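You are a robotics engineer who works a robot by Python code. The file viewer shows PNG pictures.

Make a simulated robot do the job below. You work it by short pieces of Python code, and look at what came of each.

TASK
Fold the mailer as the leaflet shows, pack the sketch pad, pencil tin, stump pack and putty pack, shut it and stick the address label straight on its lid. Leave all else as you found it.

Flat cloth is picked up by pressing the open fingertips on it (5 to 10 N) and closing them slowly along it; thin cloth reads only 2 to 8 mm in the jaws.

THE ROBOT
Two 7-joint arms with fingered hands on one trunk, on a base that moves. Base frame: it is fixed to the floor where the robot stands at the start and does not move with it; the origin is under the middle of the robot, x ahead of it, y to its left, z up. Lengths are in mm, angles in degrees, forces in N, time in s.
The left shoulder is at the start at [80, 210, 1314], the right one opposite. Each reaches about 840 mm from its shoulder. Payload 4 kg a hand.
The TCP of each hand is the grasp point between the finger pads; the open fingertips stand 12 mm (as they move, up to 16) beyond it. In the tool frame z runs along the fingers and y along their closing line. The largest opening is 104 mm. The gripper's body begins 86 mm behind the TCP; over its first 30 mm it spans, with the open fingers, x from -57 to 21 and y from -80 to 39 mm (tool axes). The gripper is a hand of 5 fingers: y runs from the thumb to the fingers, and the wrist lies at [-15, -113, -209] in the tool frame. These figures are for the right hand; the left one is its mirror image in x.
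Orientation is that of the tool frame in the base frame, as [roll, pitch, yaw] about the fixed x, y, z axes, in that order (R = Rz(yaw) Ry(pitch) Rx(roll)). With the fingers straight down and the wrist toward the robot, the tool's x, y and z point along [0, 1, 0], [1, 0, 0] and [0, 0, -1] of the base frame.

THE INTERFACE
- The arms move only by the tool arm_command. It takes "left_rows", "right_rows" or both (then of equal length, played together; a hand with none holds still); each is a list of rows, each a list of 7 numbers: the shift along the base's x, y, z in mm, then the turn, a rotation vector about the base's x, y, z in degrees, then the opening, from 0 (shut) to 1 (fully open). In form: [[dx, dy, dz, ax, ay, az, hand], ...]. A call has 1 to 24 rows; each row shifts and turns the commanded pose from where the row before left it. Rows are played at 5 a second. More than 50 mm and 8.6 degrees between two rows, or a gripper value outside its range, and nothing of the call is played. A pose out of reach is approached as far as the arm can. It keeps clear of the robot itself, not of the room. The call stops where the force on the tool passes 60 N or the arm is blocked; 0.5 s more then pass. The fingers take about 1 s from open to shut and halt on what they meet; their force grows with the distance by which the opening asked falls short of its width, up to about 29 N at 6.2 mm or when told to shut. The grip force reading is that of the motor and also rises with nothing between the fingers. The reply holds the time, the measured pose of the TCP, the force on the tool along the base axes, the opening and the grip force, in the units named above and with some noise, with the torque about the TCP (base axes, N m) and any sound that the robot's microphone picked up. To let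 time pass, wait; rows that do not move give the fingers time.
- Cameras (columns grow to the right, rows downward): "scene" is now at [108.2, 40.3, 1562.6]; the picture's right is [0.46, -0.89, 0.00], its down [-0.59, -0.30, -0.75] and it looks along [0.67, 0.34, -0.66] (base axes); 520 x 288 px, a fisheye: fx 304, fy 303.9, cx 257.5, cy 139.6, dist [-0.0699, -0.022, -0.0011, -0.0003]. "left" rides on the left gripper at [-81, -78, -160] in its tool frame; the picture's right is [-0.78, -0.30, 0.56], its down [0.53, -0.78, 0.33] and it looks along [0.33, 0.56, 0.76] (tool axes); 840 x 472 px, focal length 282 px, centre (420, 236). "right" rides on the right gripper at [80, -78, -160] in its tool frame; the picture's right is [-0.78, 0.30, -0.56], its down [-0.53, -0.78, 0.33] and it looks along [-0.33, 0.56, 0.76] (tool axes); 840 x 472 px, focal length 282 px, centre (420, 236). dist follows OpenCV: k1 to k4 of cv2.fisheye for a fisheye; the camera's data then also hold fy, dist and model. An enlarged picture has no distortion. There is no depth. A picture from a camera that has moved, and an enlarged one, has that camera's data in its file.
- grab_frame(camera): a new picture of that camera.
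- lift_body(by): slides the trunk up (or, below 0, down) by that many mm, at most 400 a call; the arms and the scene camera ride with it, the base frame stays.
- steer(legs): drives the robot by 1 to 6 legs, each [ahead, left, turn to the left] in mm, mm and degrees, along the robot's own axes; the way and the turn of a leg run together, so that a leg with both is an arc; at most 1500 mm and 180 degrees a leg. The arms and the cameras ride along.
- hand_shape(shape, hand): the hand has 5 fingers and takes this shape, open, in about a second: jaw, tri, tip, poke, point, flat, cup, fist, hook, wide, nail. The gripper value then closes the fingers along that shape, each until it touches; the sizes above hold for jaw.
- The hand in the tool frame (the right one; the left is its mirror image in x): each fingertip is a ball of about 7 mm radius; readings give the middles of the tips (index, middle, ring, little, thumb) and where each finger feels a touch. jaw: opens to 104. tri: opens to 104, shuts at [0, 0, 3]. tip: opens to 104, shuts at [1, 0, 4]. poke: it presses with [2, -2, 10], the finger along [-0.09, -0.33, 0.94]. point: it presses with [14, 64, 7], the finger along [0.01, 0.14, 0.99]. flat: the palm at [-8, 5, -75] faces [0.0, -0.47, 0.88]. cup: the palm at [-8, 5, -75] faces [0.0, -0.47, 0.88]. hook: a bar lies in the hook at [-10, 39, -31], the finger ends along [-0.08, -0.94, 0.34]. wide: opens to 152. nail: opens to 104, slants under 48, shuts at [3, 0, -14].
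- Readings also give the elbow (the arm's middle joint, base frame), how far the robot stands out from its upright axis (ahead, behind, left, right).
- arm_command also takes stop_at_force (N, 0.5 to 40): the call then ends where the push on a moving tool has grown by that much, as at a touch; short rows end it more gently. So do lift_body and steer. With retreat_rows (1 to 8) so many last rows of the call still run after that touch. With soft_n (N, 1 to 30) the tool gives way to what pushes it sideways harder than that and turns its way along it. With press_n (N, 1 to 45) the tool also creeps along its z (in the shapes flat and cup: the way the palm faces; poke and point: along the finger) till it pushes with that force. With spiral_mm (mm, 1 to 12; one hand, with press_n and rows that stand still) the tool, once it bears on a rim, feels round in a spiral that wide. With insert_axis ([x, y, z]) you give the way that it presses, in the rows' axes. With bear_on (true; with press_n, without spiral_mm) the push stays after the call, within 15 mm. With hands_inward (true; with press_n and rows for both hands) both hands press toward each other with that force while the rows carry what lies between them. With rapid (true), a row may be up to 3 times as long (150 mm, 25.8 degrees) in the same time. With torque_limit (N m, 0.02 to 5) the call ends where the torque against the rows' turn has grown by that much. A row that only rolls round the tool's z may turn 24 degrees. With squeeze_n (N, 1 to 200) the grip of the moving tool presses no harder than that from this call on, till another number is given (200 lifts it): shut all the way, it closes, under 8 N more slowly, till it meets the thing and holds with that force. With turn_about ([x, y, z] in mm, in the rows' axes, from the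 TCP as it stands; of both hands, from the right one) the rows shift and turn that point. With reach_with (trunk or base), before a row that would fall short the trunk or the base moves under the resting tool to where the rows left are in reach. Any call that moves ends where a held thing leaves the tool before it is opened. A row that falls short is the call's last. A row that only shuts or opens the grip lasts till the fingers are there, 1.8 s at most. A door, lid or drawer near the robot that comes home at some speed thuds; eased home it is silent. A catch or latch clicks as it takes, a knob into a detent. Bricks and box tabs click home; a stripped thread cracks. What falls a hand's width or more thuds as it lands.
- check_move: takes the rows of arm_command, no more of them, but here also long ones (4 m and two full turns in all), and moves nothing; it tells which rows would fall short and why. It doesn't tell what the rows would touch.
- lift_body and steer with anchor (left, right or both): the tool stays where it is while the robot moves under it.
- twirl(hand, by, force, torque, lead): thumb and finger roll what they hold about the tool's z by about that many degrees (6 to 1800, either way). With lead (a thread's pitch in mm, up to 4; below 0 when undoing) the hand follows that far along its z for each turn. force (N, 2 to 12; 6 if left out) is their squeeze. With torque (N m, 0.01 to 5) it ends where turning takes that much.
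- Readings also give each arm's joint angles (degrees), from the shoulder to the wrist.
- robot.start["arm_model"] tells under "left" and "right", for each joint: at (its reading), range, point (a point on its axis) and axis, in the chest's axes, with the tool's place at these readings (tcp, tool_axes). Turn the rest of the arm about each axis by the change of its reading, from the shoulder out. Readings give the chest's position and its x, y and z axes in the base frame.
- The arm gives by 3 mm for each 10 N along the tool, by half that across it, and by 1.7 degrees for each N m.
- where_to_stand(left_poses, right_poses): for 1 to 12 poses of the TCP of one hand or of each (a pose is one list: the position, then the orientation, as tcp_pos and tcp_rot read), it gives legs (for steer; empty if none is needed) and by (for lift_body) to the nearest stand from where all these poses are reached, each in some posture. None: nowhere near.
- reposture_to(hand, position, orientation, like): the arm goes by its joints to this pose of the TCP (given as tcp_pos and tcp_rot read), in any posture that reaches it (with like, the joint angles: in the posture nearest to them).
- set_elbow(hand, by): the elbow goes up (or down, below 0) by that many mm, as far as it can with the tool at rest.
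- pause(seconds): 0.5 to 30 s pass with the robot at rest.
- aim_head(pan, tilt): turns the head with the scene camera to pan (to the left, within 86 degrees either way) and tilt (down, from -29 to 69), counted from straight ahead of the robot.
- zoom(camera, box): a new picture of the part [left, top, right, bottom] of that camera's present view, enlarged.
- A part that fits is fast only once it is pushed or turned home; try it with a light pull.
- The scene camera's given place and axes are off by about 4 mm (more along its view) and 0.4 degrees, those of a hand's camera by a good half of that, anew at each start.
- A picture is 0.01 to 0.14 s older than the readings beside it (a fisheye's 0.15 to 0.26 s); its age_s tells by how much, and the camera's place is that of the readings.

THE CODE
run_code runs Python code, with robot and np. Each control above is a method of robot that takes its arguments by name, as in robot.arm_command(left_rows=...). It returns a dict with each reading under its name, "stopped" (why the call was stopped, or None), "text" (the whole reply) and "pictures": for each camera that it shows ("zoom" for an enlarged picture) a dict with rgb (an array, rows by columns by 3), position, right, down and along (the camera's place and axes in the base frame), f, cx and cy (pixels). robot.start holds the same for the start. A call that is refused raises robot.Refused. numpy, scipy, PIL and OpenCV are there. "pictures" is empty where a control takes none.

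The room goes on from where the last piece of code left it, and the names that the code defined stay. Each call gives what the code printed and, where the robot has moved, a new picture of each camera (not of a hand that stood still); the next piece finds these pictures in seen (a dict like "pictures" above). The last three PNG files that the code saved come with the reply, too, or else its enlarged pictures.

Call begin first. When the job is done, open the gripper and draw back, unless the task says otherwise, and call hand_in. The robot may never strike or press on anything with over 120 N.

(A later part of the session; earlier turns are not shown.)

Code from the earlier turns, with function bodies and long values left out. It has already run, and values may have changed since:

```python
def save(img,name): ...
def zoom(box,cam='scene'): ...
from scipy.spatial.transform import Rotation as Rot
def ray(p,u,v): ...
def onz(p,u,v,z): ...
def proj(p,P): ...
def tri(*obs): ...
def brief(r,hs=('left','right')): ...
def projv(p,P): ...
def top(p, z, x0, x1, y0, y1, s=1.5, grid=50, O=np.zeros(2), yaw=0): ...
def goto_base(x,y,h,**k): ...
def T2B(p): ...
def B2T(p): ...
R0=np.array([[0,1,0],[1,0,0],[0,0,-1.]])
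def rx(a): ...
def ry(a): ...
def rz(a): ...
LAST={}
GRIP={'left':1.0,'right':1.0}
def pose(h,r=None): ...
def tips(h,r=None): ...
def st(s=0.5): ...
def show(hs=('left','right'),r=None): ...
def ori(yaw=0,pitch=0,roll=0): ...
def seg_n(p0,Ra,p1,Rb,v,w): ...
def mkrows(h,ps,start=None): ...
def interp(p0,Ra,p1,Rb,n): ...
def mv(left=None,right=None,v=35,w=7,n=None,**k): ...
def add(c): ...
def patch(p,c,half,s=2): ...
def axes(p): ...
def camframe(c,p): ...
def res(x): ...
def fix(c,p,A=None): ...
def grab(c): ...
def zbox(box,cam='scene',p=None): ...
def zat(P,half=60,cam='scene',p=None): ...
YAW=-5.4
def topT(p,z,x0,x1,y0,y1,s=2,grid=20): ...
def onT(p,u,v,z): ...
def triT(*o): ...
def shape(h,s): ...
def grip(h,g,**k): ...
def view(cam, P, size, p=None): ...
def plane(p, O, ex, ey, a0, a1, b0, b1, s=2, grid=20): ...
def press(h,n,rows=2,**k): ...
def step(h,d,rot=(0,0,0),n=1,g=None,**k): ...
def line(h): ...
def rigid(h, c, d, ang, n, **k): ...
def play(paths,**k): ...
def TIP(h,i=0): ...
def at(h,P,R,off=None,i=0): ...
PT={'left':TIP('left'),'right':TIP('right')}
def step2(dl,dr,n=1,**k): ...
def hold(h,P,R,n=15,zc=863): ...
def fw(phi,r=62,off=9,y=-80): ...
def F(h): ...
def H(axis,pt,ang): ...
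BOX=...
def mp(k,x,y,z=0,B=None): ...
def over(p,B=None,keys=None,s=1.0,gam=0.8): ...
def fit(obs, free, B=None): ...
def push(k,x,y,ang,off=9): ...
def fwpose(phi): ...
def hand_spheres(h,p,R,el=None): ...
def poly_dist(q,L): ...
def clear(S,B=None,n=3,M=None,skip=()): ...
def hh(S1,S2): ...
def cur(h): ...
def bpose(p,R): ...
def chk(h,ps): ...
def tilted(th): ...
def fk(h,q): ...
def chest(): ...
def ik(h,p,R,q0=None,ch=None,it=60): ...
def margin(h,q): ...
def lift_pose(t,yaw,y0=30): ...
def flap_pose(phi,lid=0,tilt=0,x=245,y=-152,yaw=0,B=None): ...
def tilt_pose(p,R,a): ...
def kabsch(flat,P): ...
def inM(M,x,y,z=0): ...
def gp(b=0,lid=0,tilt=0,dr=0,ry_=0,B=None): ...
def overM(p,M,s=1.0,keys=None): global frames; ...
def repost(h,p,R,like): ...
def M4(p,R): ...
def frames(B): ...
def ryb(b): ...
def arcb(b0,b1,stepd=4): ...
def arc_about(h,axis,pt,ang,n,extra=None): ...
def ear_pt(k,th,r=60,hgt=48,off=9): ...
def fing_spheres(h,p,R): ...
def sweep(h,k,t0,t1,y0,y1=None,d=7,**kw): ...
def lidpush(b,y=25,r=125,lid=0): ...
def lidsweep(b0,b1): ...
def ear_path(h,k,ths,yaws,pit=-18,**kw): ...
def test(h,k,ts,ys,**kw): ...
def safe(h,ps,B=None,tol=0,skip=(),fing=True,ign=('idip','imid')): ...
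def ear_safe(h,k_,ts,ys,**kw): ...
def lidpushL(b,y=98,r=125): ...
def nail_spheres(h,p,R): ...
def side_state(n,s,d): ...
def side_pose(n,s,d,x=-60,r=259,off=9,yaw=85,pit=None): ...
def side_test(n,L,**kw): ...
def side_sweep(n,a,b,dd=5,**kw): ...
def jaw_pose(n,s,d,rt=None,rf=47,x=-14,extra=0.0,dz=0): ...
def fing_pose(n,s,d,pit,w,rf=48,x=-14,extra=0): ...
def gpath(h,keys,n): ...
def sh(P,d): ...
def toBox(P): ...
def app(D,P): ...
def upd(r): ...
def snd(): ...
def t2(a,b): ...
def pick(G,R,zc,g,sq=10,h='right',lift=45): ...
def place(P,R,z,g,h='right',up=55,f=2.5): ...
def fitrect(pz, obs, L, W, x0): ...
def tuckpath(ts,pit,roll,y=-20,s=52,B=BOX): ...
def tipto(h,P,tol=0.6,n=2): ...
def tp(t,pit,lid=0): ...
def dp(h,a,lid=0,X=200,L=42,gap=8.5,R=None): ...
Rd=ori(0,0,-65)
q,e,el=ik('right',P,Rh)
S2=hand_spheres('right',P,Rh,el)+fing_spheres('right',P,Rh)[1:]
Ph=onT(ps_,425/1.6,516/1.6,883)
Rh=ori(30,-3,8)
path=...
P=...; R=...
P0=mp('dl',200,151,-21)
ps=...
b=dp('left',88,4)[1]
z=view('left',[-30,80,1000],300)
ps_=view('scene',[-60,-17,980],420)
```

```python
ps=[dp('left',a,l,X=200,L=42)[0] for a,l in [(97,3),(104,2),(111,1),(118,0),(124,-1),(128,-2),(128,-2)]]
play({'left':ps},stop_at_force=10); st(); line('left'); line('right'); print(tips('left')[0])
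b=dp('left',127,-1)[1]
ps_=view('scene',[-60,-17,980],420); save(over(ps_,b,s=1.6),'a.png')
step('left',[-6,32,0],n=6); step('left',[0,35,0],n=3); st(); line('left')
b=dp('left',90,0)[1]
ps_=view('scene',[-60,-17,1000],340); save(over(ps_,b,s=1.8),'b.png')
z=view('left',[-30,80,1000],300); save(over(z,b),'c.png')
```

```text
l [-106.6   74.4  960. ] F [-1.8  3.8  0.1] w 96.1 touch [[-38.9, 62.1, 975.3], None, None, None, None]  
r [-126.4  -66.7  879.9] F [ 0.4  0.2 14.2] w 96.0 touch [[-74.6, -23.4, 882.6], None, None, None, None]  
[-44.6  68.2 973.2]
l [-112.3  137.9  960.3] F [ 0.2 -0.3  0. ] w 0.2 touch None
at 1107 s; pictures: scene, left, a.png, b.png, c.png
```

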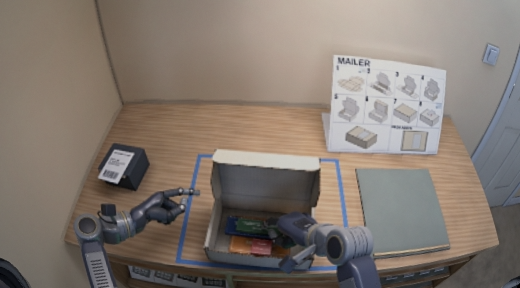

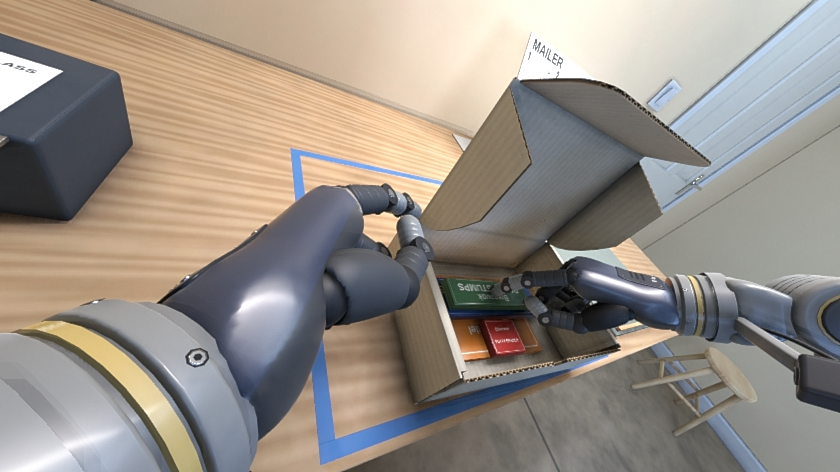

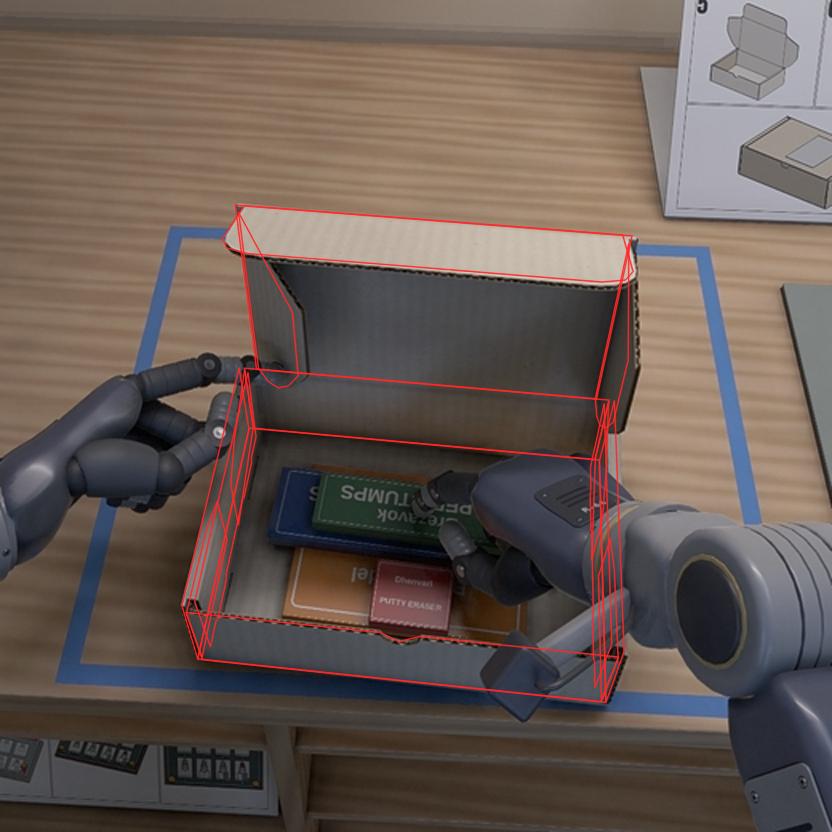

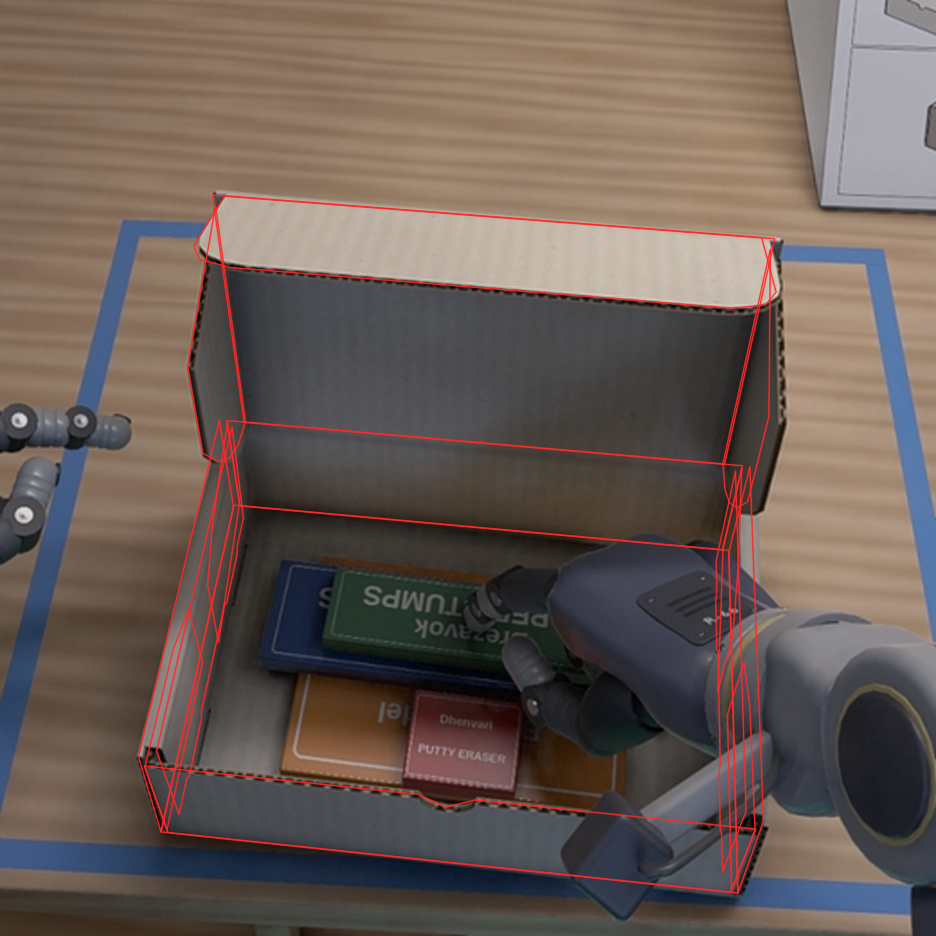

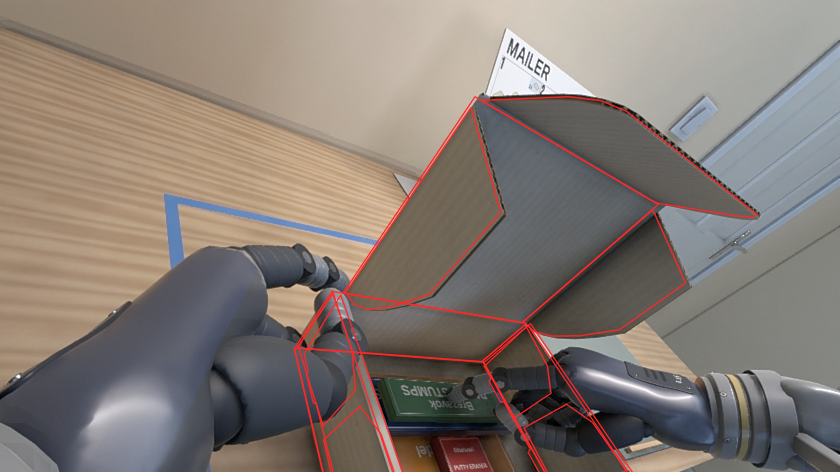

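```python
BOX['dl']=90; BOX['dr']=89
def jawpose(A,Bt,yaw,gap=0):
    # A finger ball, Bt thumb ball (T frame, same box y)
    d=A-Bt; L=np.linalg.norm(d); y=d/L; xh=rz(yaw)@np.array([0,1,0.]); zt=np.cross(xh,y); R=np.stack([xh,y,zt],1)
    g=(L+gap-15)/104; p=A-R@np.array([0,7+52*g,3.7]); return p,R,g
def lidpose(l,t,u=35,s=42,yb=25,B=None):
    b=dict(B or BOX,lid=l,tuck=t); return jawpose(mp('lid',303-u,yb,-8.5,b),mp('tuck',303+s,yb,-8.5,b),b['yaw']),b
def c1pose(l,pit,g=0.9,u=35,yb=25,gap=8.5):
    b=dict(BOX,lid=l); R=ori(b['yaw'],pit,0); return (mp('lid',303-u,yb,-gap,b)-R@np.array([0,7+52*g,3.7]),R,g),b
for Rl in (ori(-30,0,-25),ori(-60,-12,-15),ori(-45,-5,-22)):
    Pl=mp('floor',-10,120.5,82); P,_=at('left',Pl,Rl,PT['left']); q,e,el=ik('left',P,Rl,q0=[9,13,21,78,65,-80,-11]); SL=hand_spheres('left',P,Rl,el)+fing_spheres('left',P,Rl)
    print('L',round(e),q.round(),min(clear(SL[:-16]+SL[-15:],dict(BOX,lid=l),n=1,skip=('pl','sl','il','efl','ebl'))[0] for l in range(0,91,10)))
    for (p_,R_,g_),b in [c1pose(0,-5),c1pose(25,-5),c1pose(52,-5),lidpose(52,64),lidpose(52,101),lidpose(72,101),c1pose(90,-25)]:
        q,e,el=ik('right',p_,R_,q0=[-20,40,-15,85,-10,-90,30]); S=hand_spheres('right',p_,R_,el)
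        print('  R',b['lid'],b['tuck'],p_,Rot.from_matrix(R_@R0.T).as_euler('ZYX',degrees=True),round(g_,2),round(e),q.round(),hh(S,SL),clear(S,b,n=1))
```

```text
L 0 [  9.   8.  12.  99.  41. -96. -34.] (10, 'idip', 'dl')
  R 0 64 [ -55.6    3.1 1037.9] [-3. -5. -0.] 0.9 0 [-25.  34. -19.  95. -19. -96.  39.] (92, 'cam', 'cam') [(8, 'palm', 'tuck')]
  R 25 64 [-105.8    5.7 1031. ] [-3. -5. -0.] 0.9 0 [ -27.   28.  -21.  103.  -22. -100.   42.] (68, 'cam', 'cam') [(38, 'mcp', 'tuck')]
  R 52 64 [-151.2    8.1 1000.5] [-3. -5. -0.] 0.9 0 [-30.  19. -24. 107. -27. -99.  47.] (49, 'cam', 'cam') [(51, 'mcp', 'tuck')]
  R 52 64 [-133.7    7.2 1007.5] [-3.   3.6  0. ] 0.57 0 [ -28.   27.  -19.  102.  -17. -105.   43.] (60, 'cam', 'cam') [(60, 'mcp', 'lid')]
  R 52 101 [-127.7    6.8  996.1] [ -3. -17.  -0.] 0.46 0 [-29.  13. -27. 106. -39. -86.  51.] (42, 'cam', 'cam') [(49, 'mcp', 'lid')]
  R 72 101 [-146.     7.8  951.7] [ -3. -37.   0.] 0.46 0 [-30.  -2. -33.  97. -72. -69.  78.] (57, 'cam', 'fore') [(49, 'mcp', 'lid')]
  R 90 64 [-178.2    9.5  912.1] [ -3. -25.   0.] 0.9 0 [-31.  -3. -33.  98. -60. -73.  74.] (52, 'cam', 'fore') [(59, 'mcp', 'f')]
L 0 [  16.   20.    9.   80.   49. -104.  -69.] (9, 'idip', 'dl')
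  R 0 64 [ -55.6    3.1 1037.9] [-3. -5. -0.] 0.9 0 [-25.  34. -19.  95. -19. -96.  39.] (154, 'cam', 'cam') [(8, 'palm', 'tuck')]
  R 25 64 [-105.8    5.7 1031. ] [-3. -5. -0.] 0.9 0 [ -27.   28.  -21.  103.  -22. -100.   42.] (139, 'cam', 'cam') [(38, 'mcp', 'tuck')]
  R 52 64 [-151.2    8.1 1000.5] [-3. -5. -0.] 0.9 0 [-30.  19. -24. 107. -27. -99.  47.] (124, 'cam', 'cam') [(51, 'mcp', 'tuck')]
  R 52 64 [-133.7    7.2 1007.5] [-3.   3.6  0. ] 0.57 0 [ -28.   27.  -19.  102.  -17. -105.   43.] (133, 'cam', 'cam') [(60, 'mcp', 'lid')]
  R 52 101 [-127.7    6.8  996.1] [ -3. -17.  -0.] 0.46 0 [-29.  13. -27. 106. -39. -86.  51.] (108, 'cam', 'fore') [(49, 'mcp', 'lid')]
  R 72 101 [-146.     7.8  951.7] [ -3. -37.   0.] 0.46 0 [-30.  -2. -33.  97. -72. -69.  78.] (56, 'cam', 'fore') [(49, 'mcp', 'lid')]
  R 90 64 [-178.2    9.5  912.1] [ -3. -25.   0.] 0.9 0 [-31.  -3. -33.  98. -60. -73.  74.] (51, 'cam', 'fore') [(59, 'mcp', 'f')]
L 0 [  13.   15.   10.   89.   45. -102.  -51.] (9, 'idip', 'lid')
  R 0 64 [ -55.6    3.1 1037.9] [-3. -5. -0.] 0.9 0 [-25.  34. -19.  95. -19. -96.  39.] (119, 'cam', 'cam') [(8, 'palm', 'tuck')]
  R 25 64 [-105.8    5.7 1031. ] [-3. -5. -0.] 0.9 0 [ -27.   28.  -21.  103.  -22. -100.   42.] (101, 'cam', 'cam') [(38, 'mcp', 'tuck')]
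  R 52 64 [-151.2    8.1 1000.5] [-3. -5. -0.] 0.9 0 [-30.  19. -24. 107. -27. -99.  47.] (85, 'cam', 'cam') [(51, 'mcp', 'tuck')]
  R 52 64 [-133.7    7.2 1007.5] [-3.   3.6  0. ] 0.57 0 [ -28.   27.  -19.  102.  -17. -105.   43.] (94, 'cam', 'cam') [(60, 'mcp', 'lid')]
  R 52 101 [-127.7    6.8  996.1] [ -3. -17.  -0.] 0.46 0 [-29.  13. -27. 106. -39. -86.  51.] (77, 'cam', 'cam') [(49, 'mcp', 'lid')]
  R 72 101 [-146.     7.8  951.7] [ -3. -37.   0.] 0.46 0 [-30.  -2. -33.  97. -72. -69.  78.] (56, 'cam', 'fore') [(49, 'mcp', 'lid')]
  R 90 64 [-178.2    9.5  912.1] [ -3. -25.   0.] 0.9 0 [-31.  -3. -33.  98. -60. -73.  74.] (51, 'cam', 'fore') [(59, 'mcp', 'f')]
at 1107 s; pictures: none, as the robot has not moved
```

```python
Rl=ori(-55,-10,-17); Pl=mp('floor',-15,120.3,82); print(Pl)
mv(left=at('left',Pl+[-20,45,45],Rl,PT['left']),v=25)
mv(left=at('left',Pl+[0,0,12],Rl,PT['left']),v=15)
tipto('left',Pl+[0,0,6],n=3); print(tips('left')[0])
step('left',[0,0,-10],n=7,stop_at_force=2.5); line('left'); print(tips('left')[0])
press('left',12,rows=3,bear_on=True,insert_axis=[0,0,-1]); st(); line('left'); print(tips('left')[0],toBox(tips('left')[0]))
step('right',[0,0,15],n=4)
for P in ([-95,-25,935],[-122,-25,980],[-150,-80,1030]): mv(right=at('right',P,Rh,PT['right']),v=20)
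st(); line('left')
z=view('left',Pl,140); save(over(z),'a.png')
ps_=view('scene',[-60,-17,1000],340); save(over(ps_,s=1.8),'b.png')
```

```text
[-101.7  100.9  933. ]
[-103.7  100.1  938.4]
l [-125.9  155.8  914.8] F [-0.2 -1.1  1.9] w 0.2 touch [[-101.5, 97.6, 925.1], None, None, None, None] stopped in row 7 (left hand): the force on the tool changed by as much as was asked; the commanded pose now lies on the row's line, as far along as the tool got 
[-101.2   97.9  931.6]
l [-125.6  156.   912.7] F [-0.5  0.7  9.2] w 0.2 touch [[-100.3, 97.4, 925.9], None, None, None, None]  
[-101.5   96.9  930.8] [-14.5 116.3  79.8]
l [-126.   154.5  913.5] F [-2.6 -0.4 11.3] w 0.0 touch [[-102.0, 96.7, 926.1], None, None, None, None]
at 1124 s; pictures: scene, right, left, a.png, b.png
```

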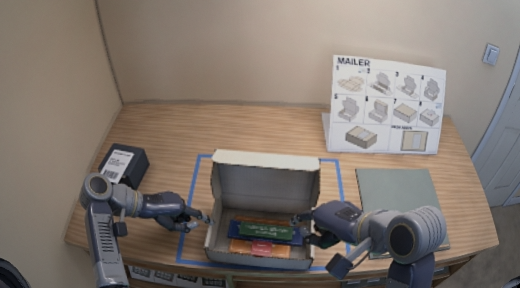

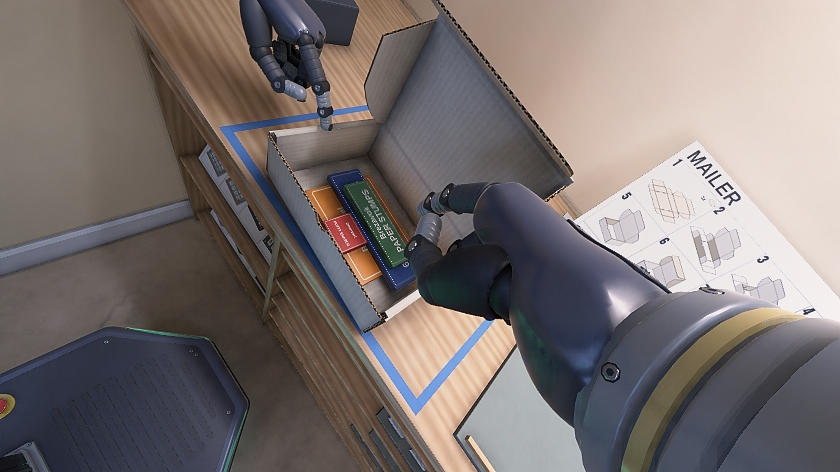

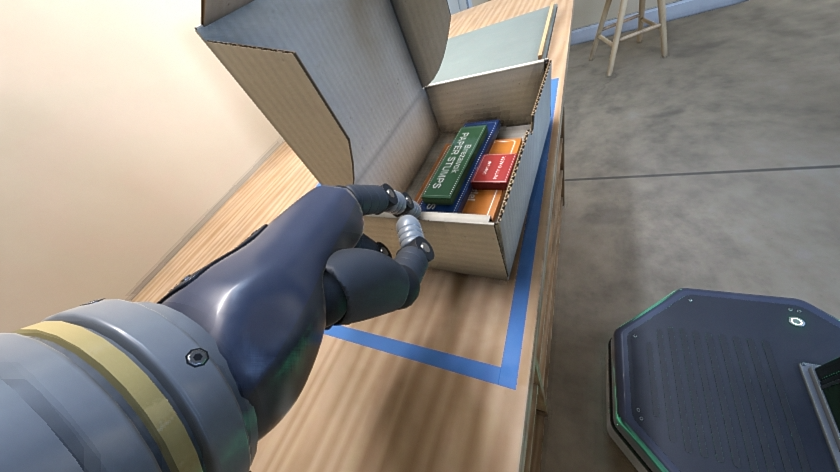

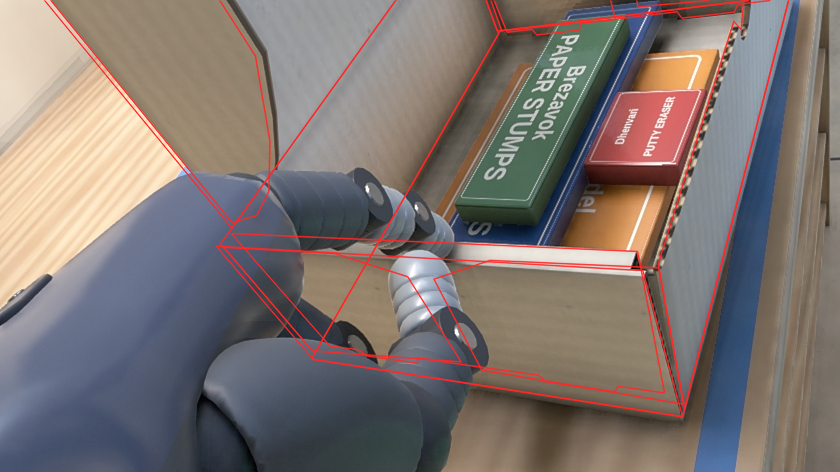

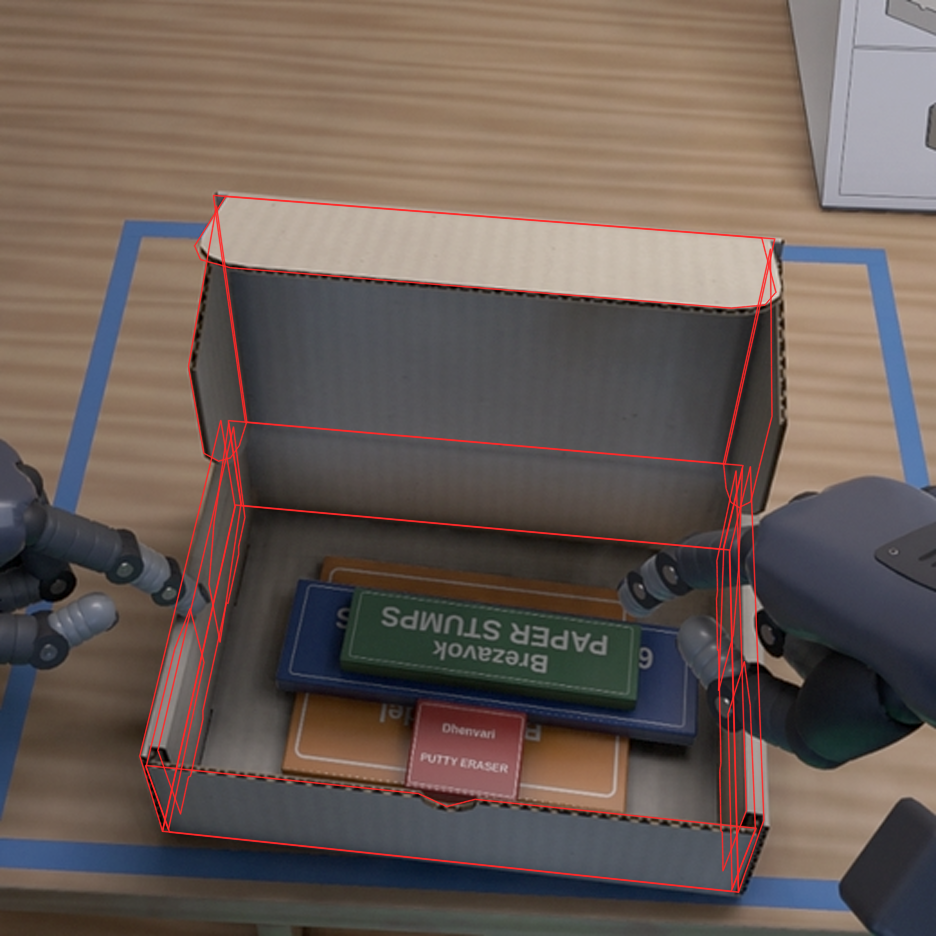

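```python
s=1/1.8
for nm,uv,zz in [('tinBL',(299,580),871),('tinFL',(277,684),871),('tinFR',(695,737),871),('tinBR',(697,632),871),('puttyFL',(408,787),874),('puttyFR',(519,795),874),('stumpFL',(342,665),883),('stumpFR',(636,701),883),('padFL',(282,772),860)]:
    print(nm,toBox(onT(ps_,uv[0]*s,uv[1]*s,zz)))
step('left',[0,0,9],n=5); st(); print(tips('left')[0])
tipto('left',Pl+[0,1.5,4],n=3); print(tips('left')[0])
step('left',[0,0,-8],n=7,stop_at_force=2.5); line('left'); print(toBox(tips('left')[0]))
press('left',12,rows=3,bear_on=True,insert_axis=[0,0,-1]); st(); line('left'); print(tips('left')[0],toBox(tips('left')[0]))
z=view('right',Pl,140); save(over(z),'a.png')
ps_=view('scene',[-70,-17,920],300); save(over(ps_,s=1.8),'b.png')
```

```text
tinBL [31.1 79.4 20. ]
tinFL [-19.9  80.7  20. ]
tinFR [ -25.2 -101.7   20. ]
tinBR [  23.9 -103.    20. ]
puttyFL [-60.6  18.   23. ]
puttyFR [-59.2 -28.4  23. ]
stumpFL [-14.2  52.2  32. ]
stumpFR [-17.5 -75.3  32. ]
padFL [-53.8  73.3   9. ]
[-102.5  100.8  932.2]
[-102.9  103.1  934.5]
l [-126.4  159.5  917. ] F [-0.5 -0.7  1.4] w 96.0 touch [[-101.0, 101.3, 927.2], None, None, None, None] stopped in row 7 (left hand): the force on the tool changed by as much as was asked; the commanded pose now lies on the row's line, as far along as the tool got 
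[-15.3 120.7  81.8]
l [-126.2  160.5  912.8] F [-0.4  2.   9.6] w 0.0 touch [[-99.3, 98.0, 926.9], None, None, None, None]  
[-101.9  101.5  930.7] [-15.2 120.9  79.7]
at 1132 s; pictures: scene, left, a.png, b.png
```

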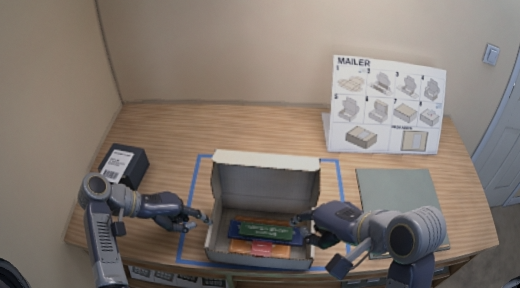

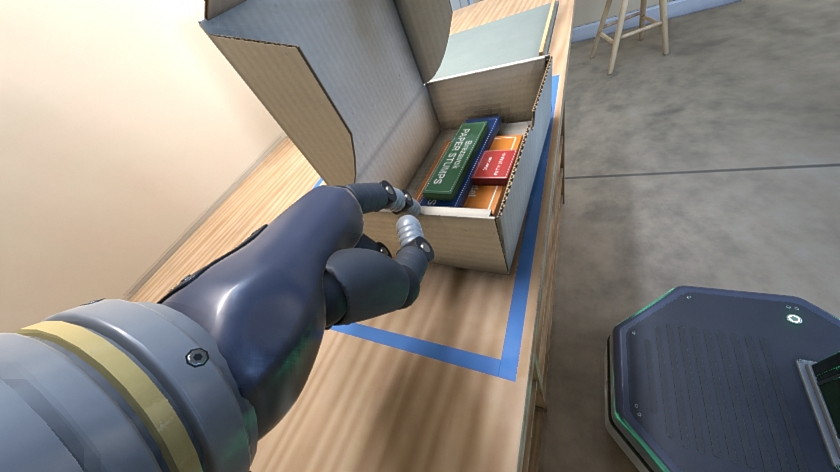

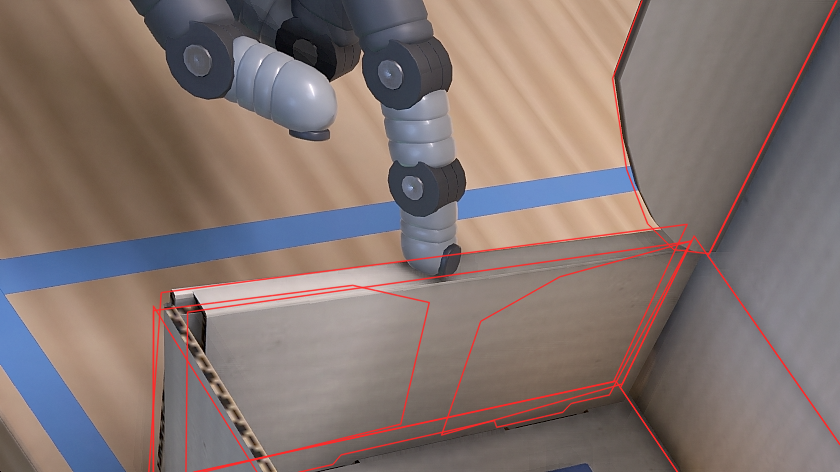

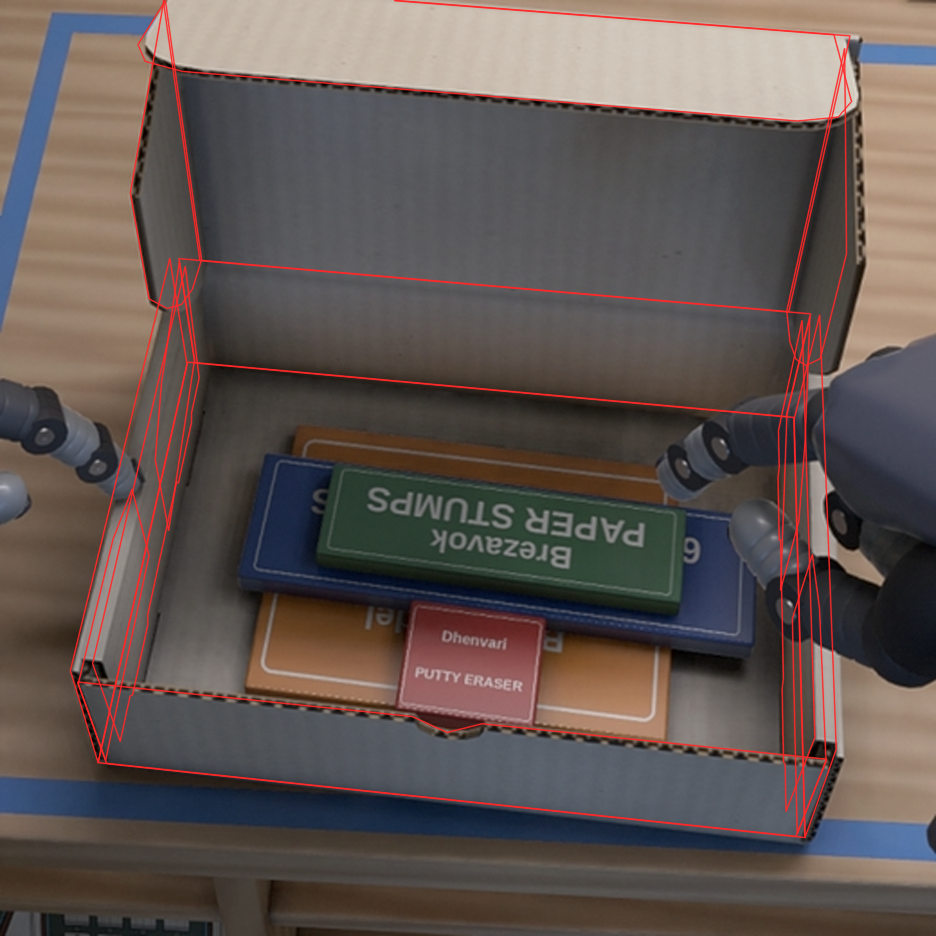

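```python
BOX['y']=-21.5
mv(right=([-215,-130,1120],ori(10,-8,5)),v=30)
shape('right','jaw'); grip('right',0.95)
(P,R,g),b=c1pose(0,0,0.95,u=18,gap=15)
mv(right=([-150,-60,1165],ori(0,-4,0)),v=30)
mv(right=([P[0],P[1],1160],R),v=25); st()
print(P,clear(hand_spheres('right',P,R)))
mv(right=(P,R),v=10,stop_at_force=3); st(); line('right'); print(tips('right'))
ps=[c1pose(l,-l*0.08,0.95,u=18+l*0.3)[0] for l in np.linspace(0,28,9)]
play({'right':ps+ps[-1:]},stop_at_force=7); st(); line('right'); line('left')
b=dict(BOX,lid=28)
z=view('right',[-80,-17,980],360); save(over(z,b),'a.png')
ps_=view('scene',[-70,-17,960],340); save(over(ps_,b,s=1.8),'b.png')
```

```text
OFF right [  2.7   0.9 -16.5] 4.0 ["right hand out of reach, approached as far as the arm can: row 4 (row 4: the arm would meet the robot's body; short by 19.0 mm and 4.0 degrees)", "right joints allow a turn about the tool's z of: [0.0, -250.0]"]
Traceback (most recent call last):
  File "code164", line 2, in <module>
    mv(right=([-215,-130,1120],ori(10,-8,5)),v=30)
    ~~^^^^^^^^^^^^^^^^^^^^^^^^^^^^^^^^^^^^^^^^^^^^
  File "code11", line 56, in mv
    return play({h:interp(*a,N) for h,a in T.items()},**k)
  File "code26", line 16, in play
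    if not k.get('press_n') and np.linalg.norm(e)>15: raise RuntimeError('fell short')
                                                      ^^^^^^^^^^^^^^^^^^^^^^^^^^^^^^^^
RuntimeError: fell short
at 1134 s; pictures: scene, right
```

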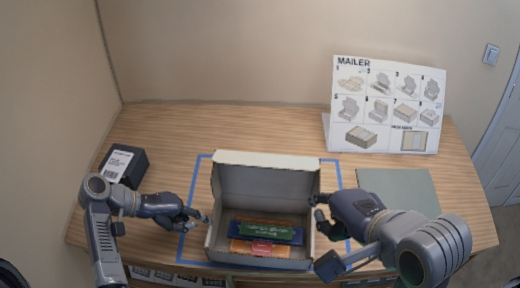

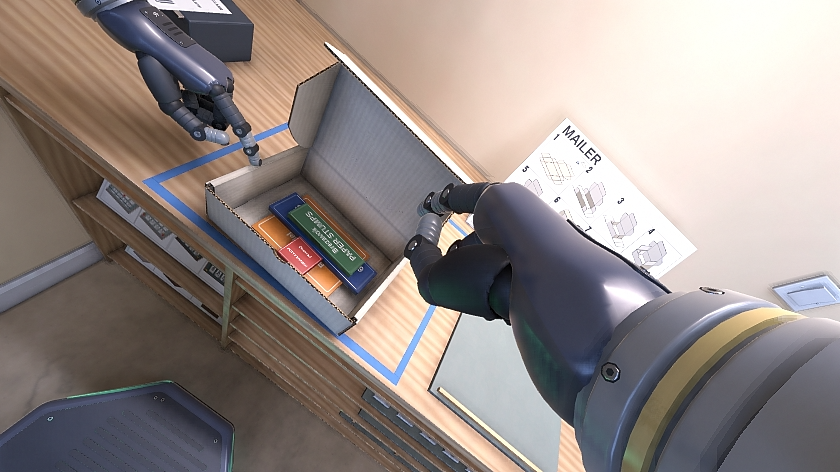

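```python
st(); show(); print(LAST['right_joint angles'])
shape('right','jaw'); grip('right',0.95)
mv(right=([-165,-100,1135],ori(5,-18,5)),v=25)
mv(right=([-110,-40,1165],ori(0,-15,0)),v=25)
(P,R,g),b=c1pose(0,-3,0.95,u=18,gap=16)
mv(right=([P[0],P[1],1160],ori(-3,-8,0)),v=25); st(); show(); print(LAST['right_joint angles'])
print(P,clear(hand_spheres('right',P,R)))
mv(right=(P,R),v=10,stop_at_force=3); st(); line('right'); print(tips('right'))
z=view('right',[-40,-17,1050],260); save(over(z),'a.png')
```

```text
t=1134.2 stop=None {'left_touch': [[-12.4, 66.8, 4.3], None, None, None, None]}
  left p [-125.8  159.7  913.6] ypr [-54.9 -11.7 -17.2] F [-1.3  0.6 12.2] w 0.0 gf 0.1 el [-417.2  201.2 1007.1]
  right p [-212.  -129.2 1103.3] ypr [13.8 -7.   5.3] F [ 0.6 -0.6 -0.6] w 0.0 gf 0.0 el [-413.7 -243.  1007.6]
[0.5, 15.6, -17.3, 144.3, 6.4, -114.6, 11.0]
t=1140.4 stop=None {'left_touch': [[-11.0, 66.5, 4.4], None, None, None, None]}
  left p [-124.7  159.6  912.4] ypr [-55.  -11.7 -17. ] F [ 0.8 -0.4 13.3] w 95.8 gf 0.1 el [-414.   203.9 1006.8]
  right p [ -50.7    1.8 1157.3] ypr [-2.9 -8.1 -0.1] F [ 0.4 -0.7  0.5] w 97.9 gf 0.0 el [-276.4 -144.6 1095.7]
[-26.8, 50.5, -16.6, 96.9, -18.5, -110.9, 32.2]
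[ -50.5    1.3 1056.6] [(28, 'palm', 'tuck'), (52, 'mcp', 'lid'), (90, 'mcp', 'dl')]
r [ -51.2    1.8 1058.9] F [ 0.3  0.1 -0.5] w 97.9 touch None  
[[   5.8    5.  1058.1]
 [   5.2  -12.5 1057.5]
 [   4.2  -28.3 1061.8]
 [   1.8  -44.1 1080.4]
 [-107.9    4.2 1053.5]]
at 1145 s; pictures: scene, right, left, a.png
```

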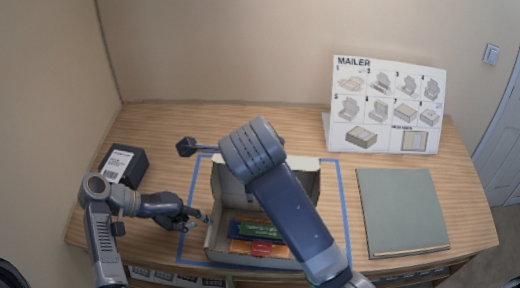

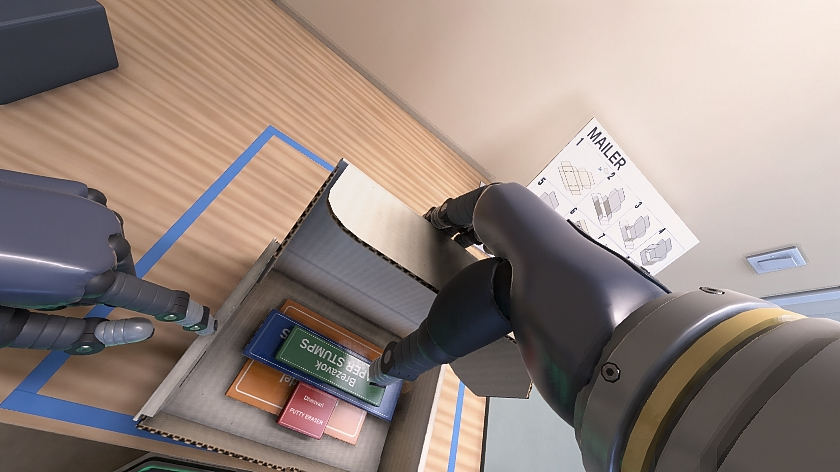

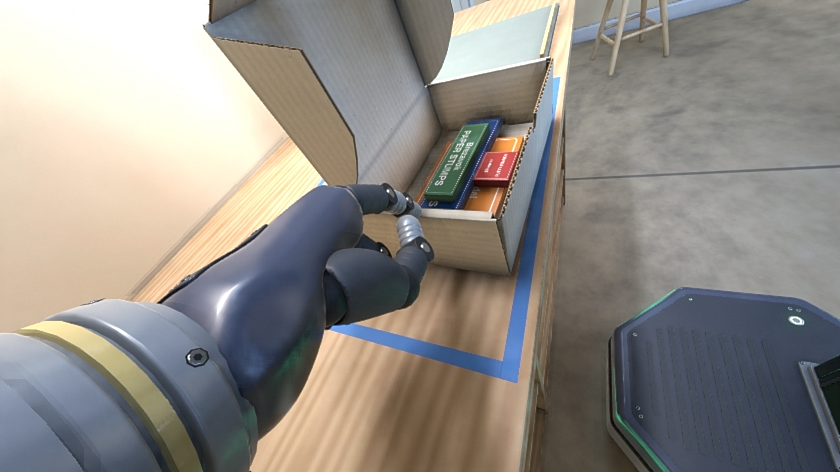

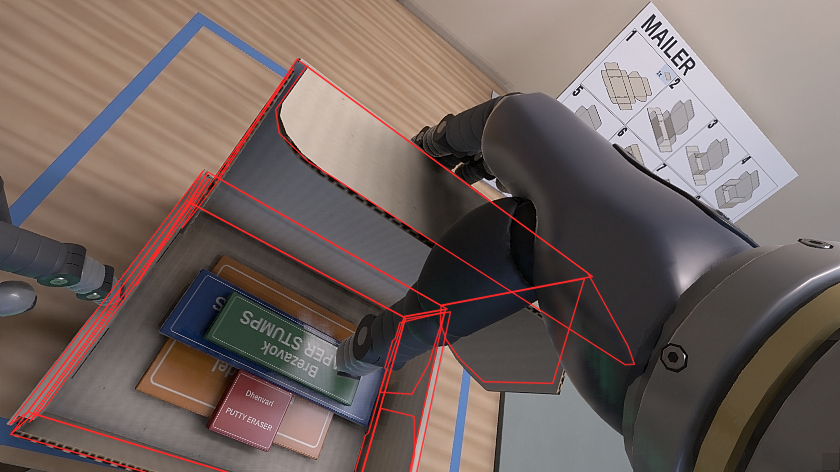

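```python
ps=[c1pose(l,-3,0.95,u=18+l*0.3)[0] for l in np.linspace(0,32,11)]
play({'right':ps+ps[-1:]},stop_at_force=7); st(); line('right'); line('left')
b=dict(BOX,lid=32)
z=view('right',[-80,-17,980],360); save(over(z,b),'a.png')
ps_=view('scene',[-70,-17,960],340); save(over(ps_,b,s=1.8),'b.png')
```

```text
r [-123.9    6.3 1035.1] F [ 1.2 -1.1  1.2] w 97.4 touch [[-75.5, 9.1, 1031.3], None, None, None, None]  
l [-126.  160.  913.] F [-0.4  0.5 12.9] w 0.3 touch [[-98.4, 99.6, 925.4], None, None, None, None]
at 1150 s; pictures: scene, right, left, a.png, b.png
```

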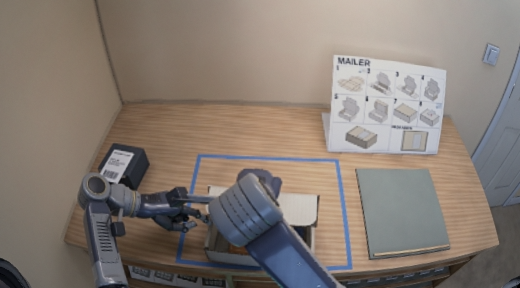

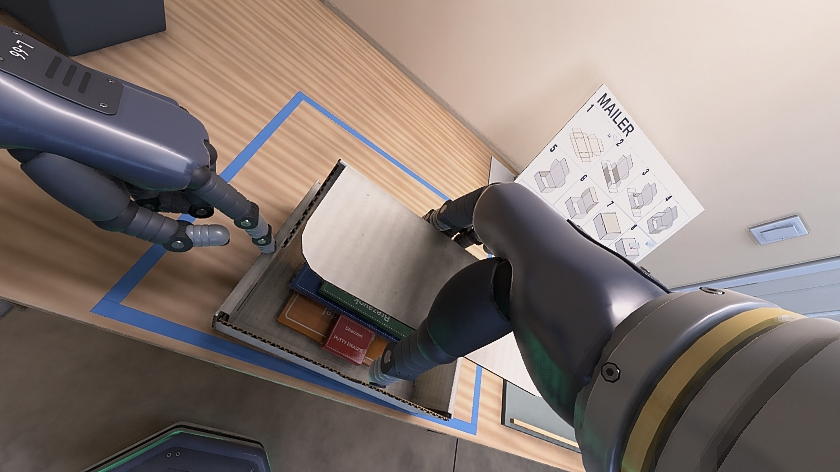

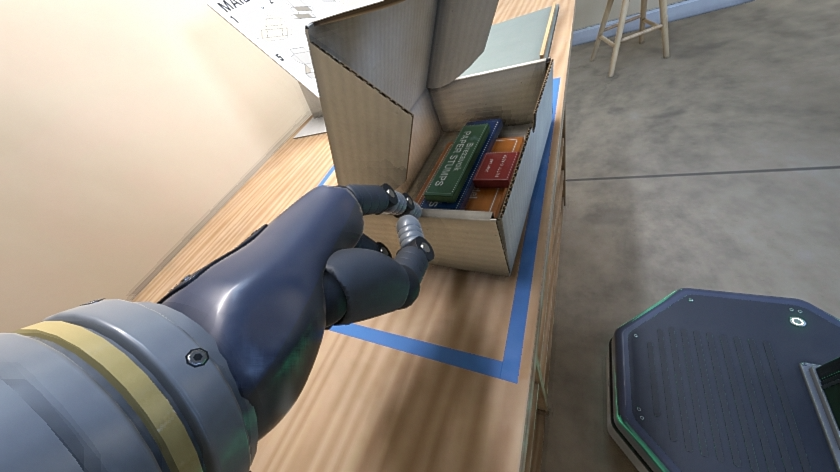

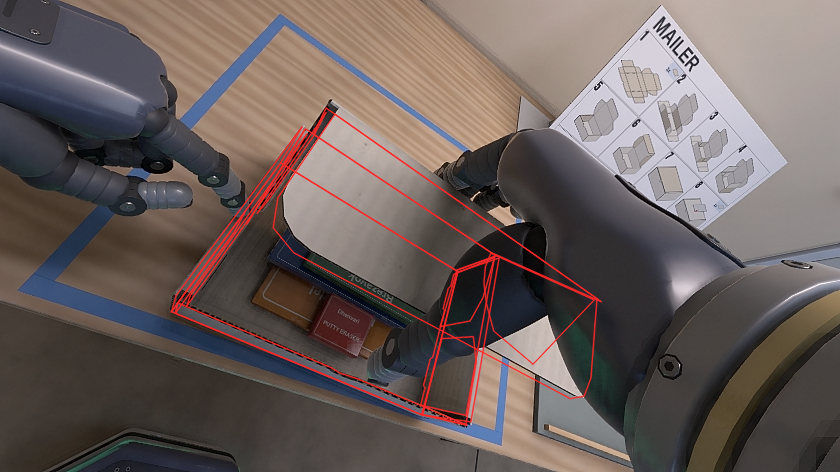

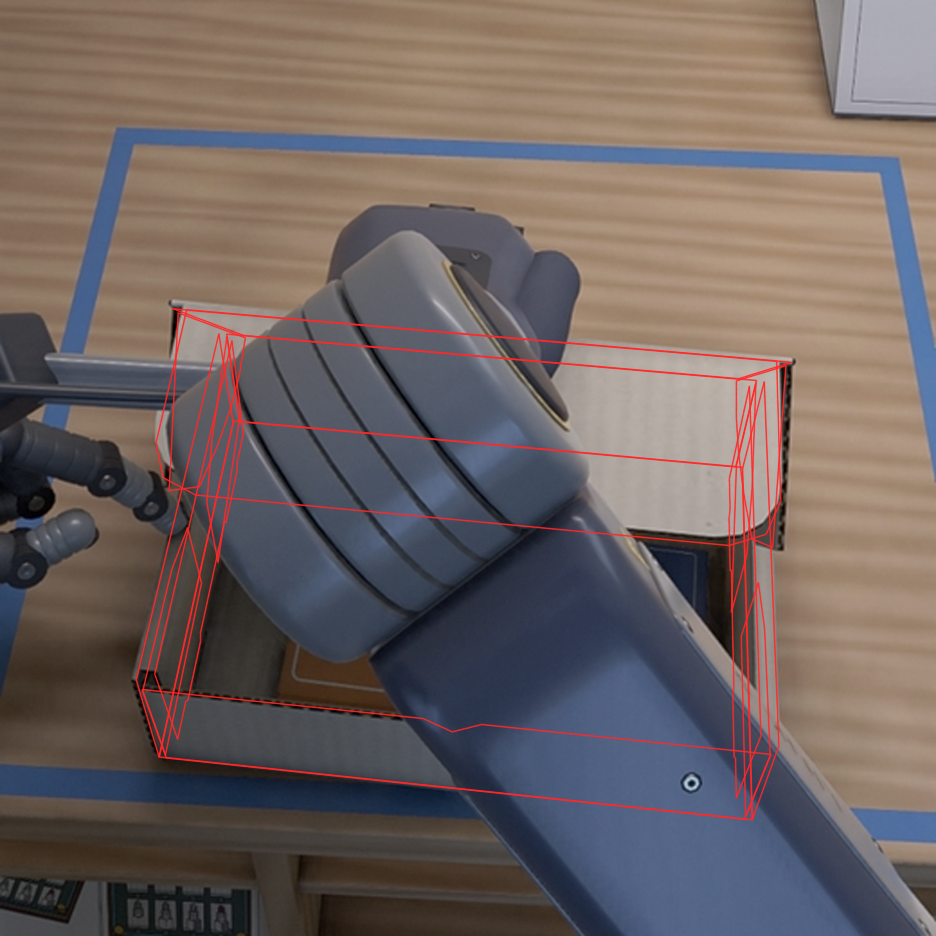

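```python
for l0,l1 in ((32,42),(42,54)):
    ps=[c1pose(l,-3,0.95,u=18+l*0.32)[0] for l in np.linspace(l0,l1,5)[1:]]
    r=play({'right':ps+ps[-1:]},stop_at_force=4); st(); line('right'); line('left')
    if r['stopped']: break
b=dict(BOX,lid=52)
z=view('right',[-100,30,950],260); save(over(z,b),'a.png')
z2=view('left',[-90,-60,950],260); save(z2['rgb'],'b.png')
```

```text
r [-140.7    6.1 1018.4] F [1.8 0.7 0.7] w 96.4 touch [[-87.8, 9.0, 1014.4], [-89.6, -7.9, 1013.9], None, None, None]  
l [-125.9  159.6  912.6] F [-0.9 -1.4 12.6] w 95.9 touch [[-97.7, 98.6, 925.1], None, None, None, None]  
r [-156.3    5.5  998.2] F [ 0.5 -0.5  0.8] w 96.4 touch [[-103.3, 8.7, 993.6], [-103.0, -8.3, 992.4], None, None, None]  
l [-125.3  160.8  915. ] F [-0.4  1.6 11.3] w 0.1 touch [[-97.5, 99.8, 926.8], None, None, None, None]
at 1154 s; pictures: scene, right, a.png, b.png
```

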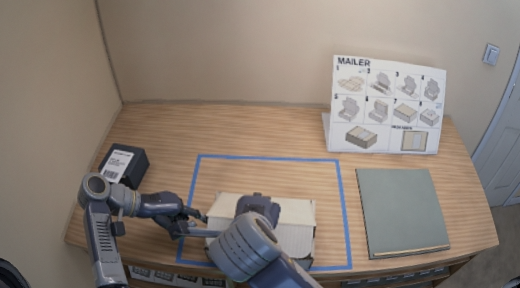

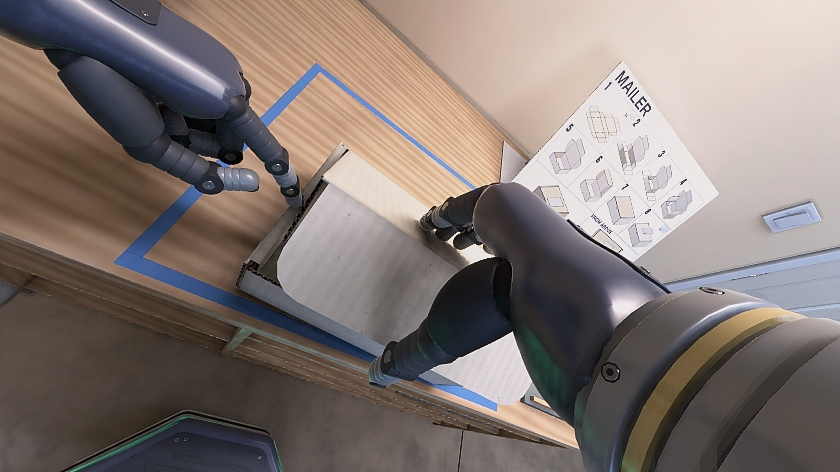

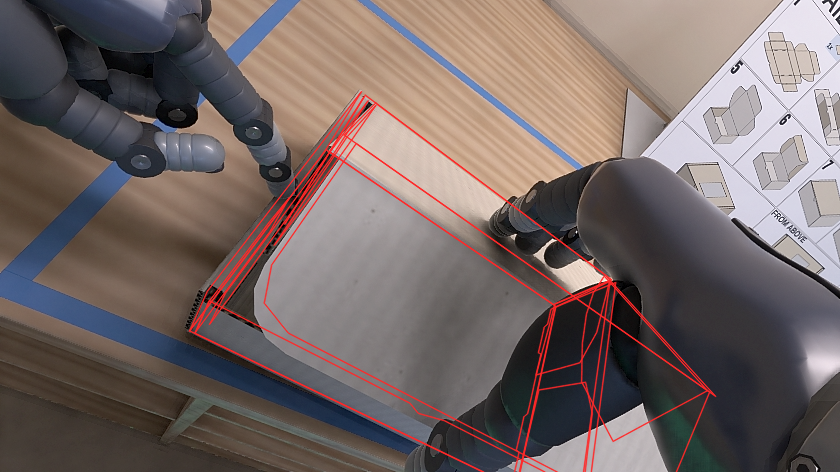

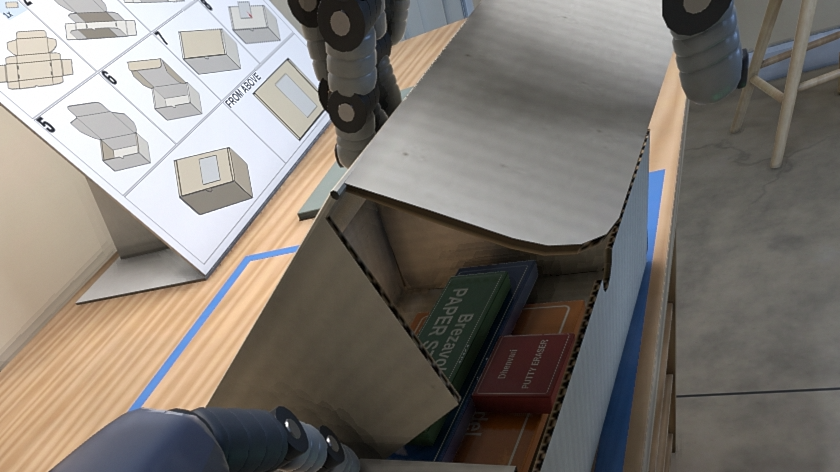

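```python
cur0=(*pose('right'),0.95)
(P,R,g),b=lidpose(53.5,60,u=35,s=50); print(P,g,Rot.from_matrix(R@R0.T).as_euler('ZYX',degrees=True))
ps=[(p_,R_,0.95+(g-0.95)*(i+1)/8) for i,(p_,R_) in enumerate(interp(cur0[0],cur0[1],P,R,8))]
play({'right':ps+ps[-1:]},stop_at_force=6); st(); line('right'); print(tips('right'))
ps=[lidpose(53.5,t,u=35,s=50-(t-60)*0.17)[0] for t in np.linspace(60,100,13)[1:]]
play({'right':ps+ps[-1:]*2},stop_at_force=12); st(); line('right'); line('left'); print(tips('right'),GRIP)
b=dict(BOX,lid=53.5,tuck=100)
z=view('right',[-130,30,950],260); save(over(z,b),'a.png')
z2=view('left',[-130,-20,950],260); save(over(z2,b,keys=('tuck','f','lid')),'b.png')
```

```text
[-140.     6.  1004.2] 0.6485958385460748 [-3.   1.8 -0. ]
r [-139.8    6.7 1005.6] F [1.2 0.1 1.4] w 81.5 touch [[-96.3, 10.8, 995.7], None, None, None, [-180.0, 9.2, 998.4]]  
[[ -92.8    9.3 1000. ]
 [ -90.8   -7.2 1000.7]
 [ -95.4  -22.9 1003.9]
 [ -94.7  -39.  1018. ]
 [-183.8    9.1 1002.5]]
r [-130.5    6.3  990.9] F [-3.  -1.5  2.3] w 53.2 touch [[-100.1, 11.0, 993.6], None, None, None, [-155.0, 6.9, 975.8]]  
l [-125.2  160.6  915.1] F [-0.9 -0.5 11.4] w 0.1 touch [[-98.1, 99.4, 927.0], None, None, None, None]  
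[[ -96.8   10.7  997. ]
 [ -94.5   -6.5  998.8]
 [-101.1  -23.6 1000.7]
 [-104.1  -38.3 1012.1]
 [-161.3    6.2  977.9]] {'left': 1.0, 'right': 0.4673049331141269}
at 1160 s; pictures: scene, right, a.png, b.png
```

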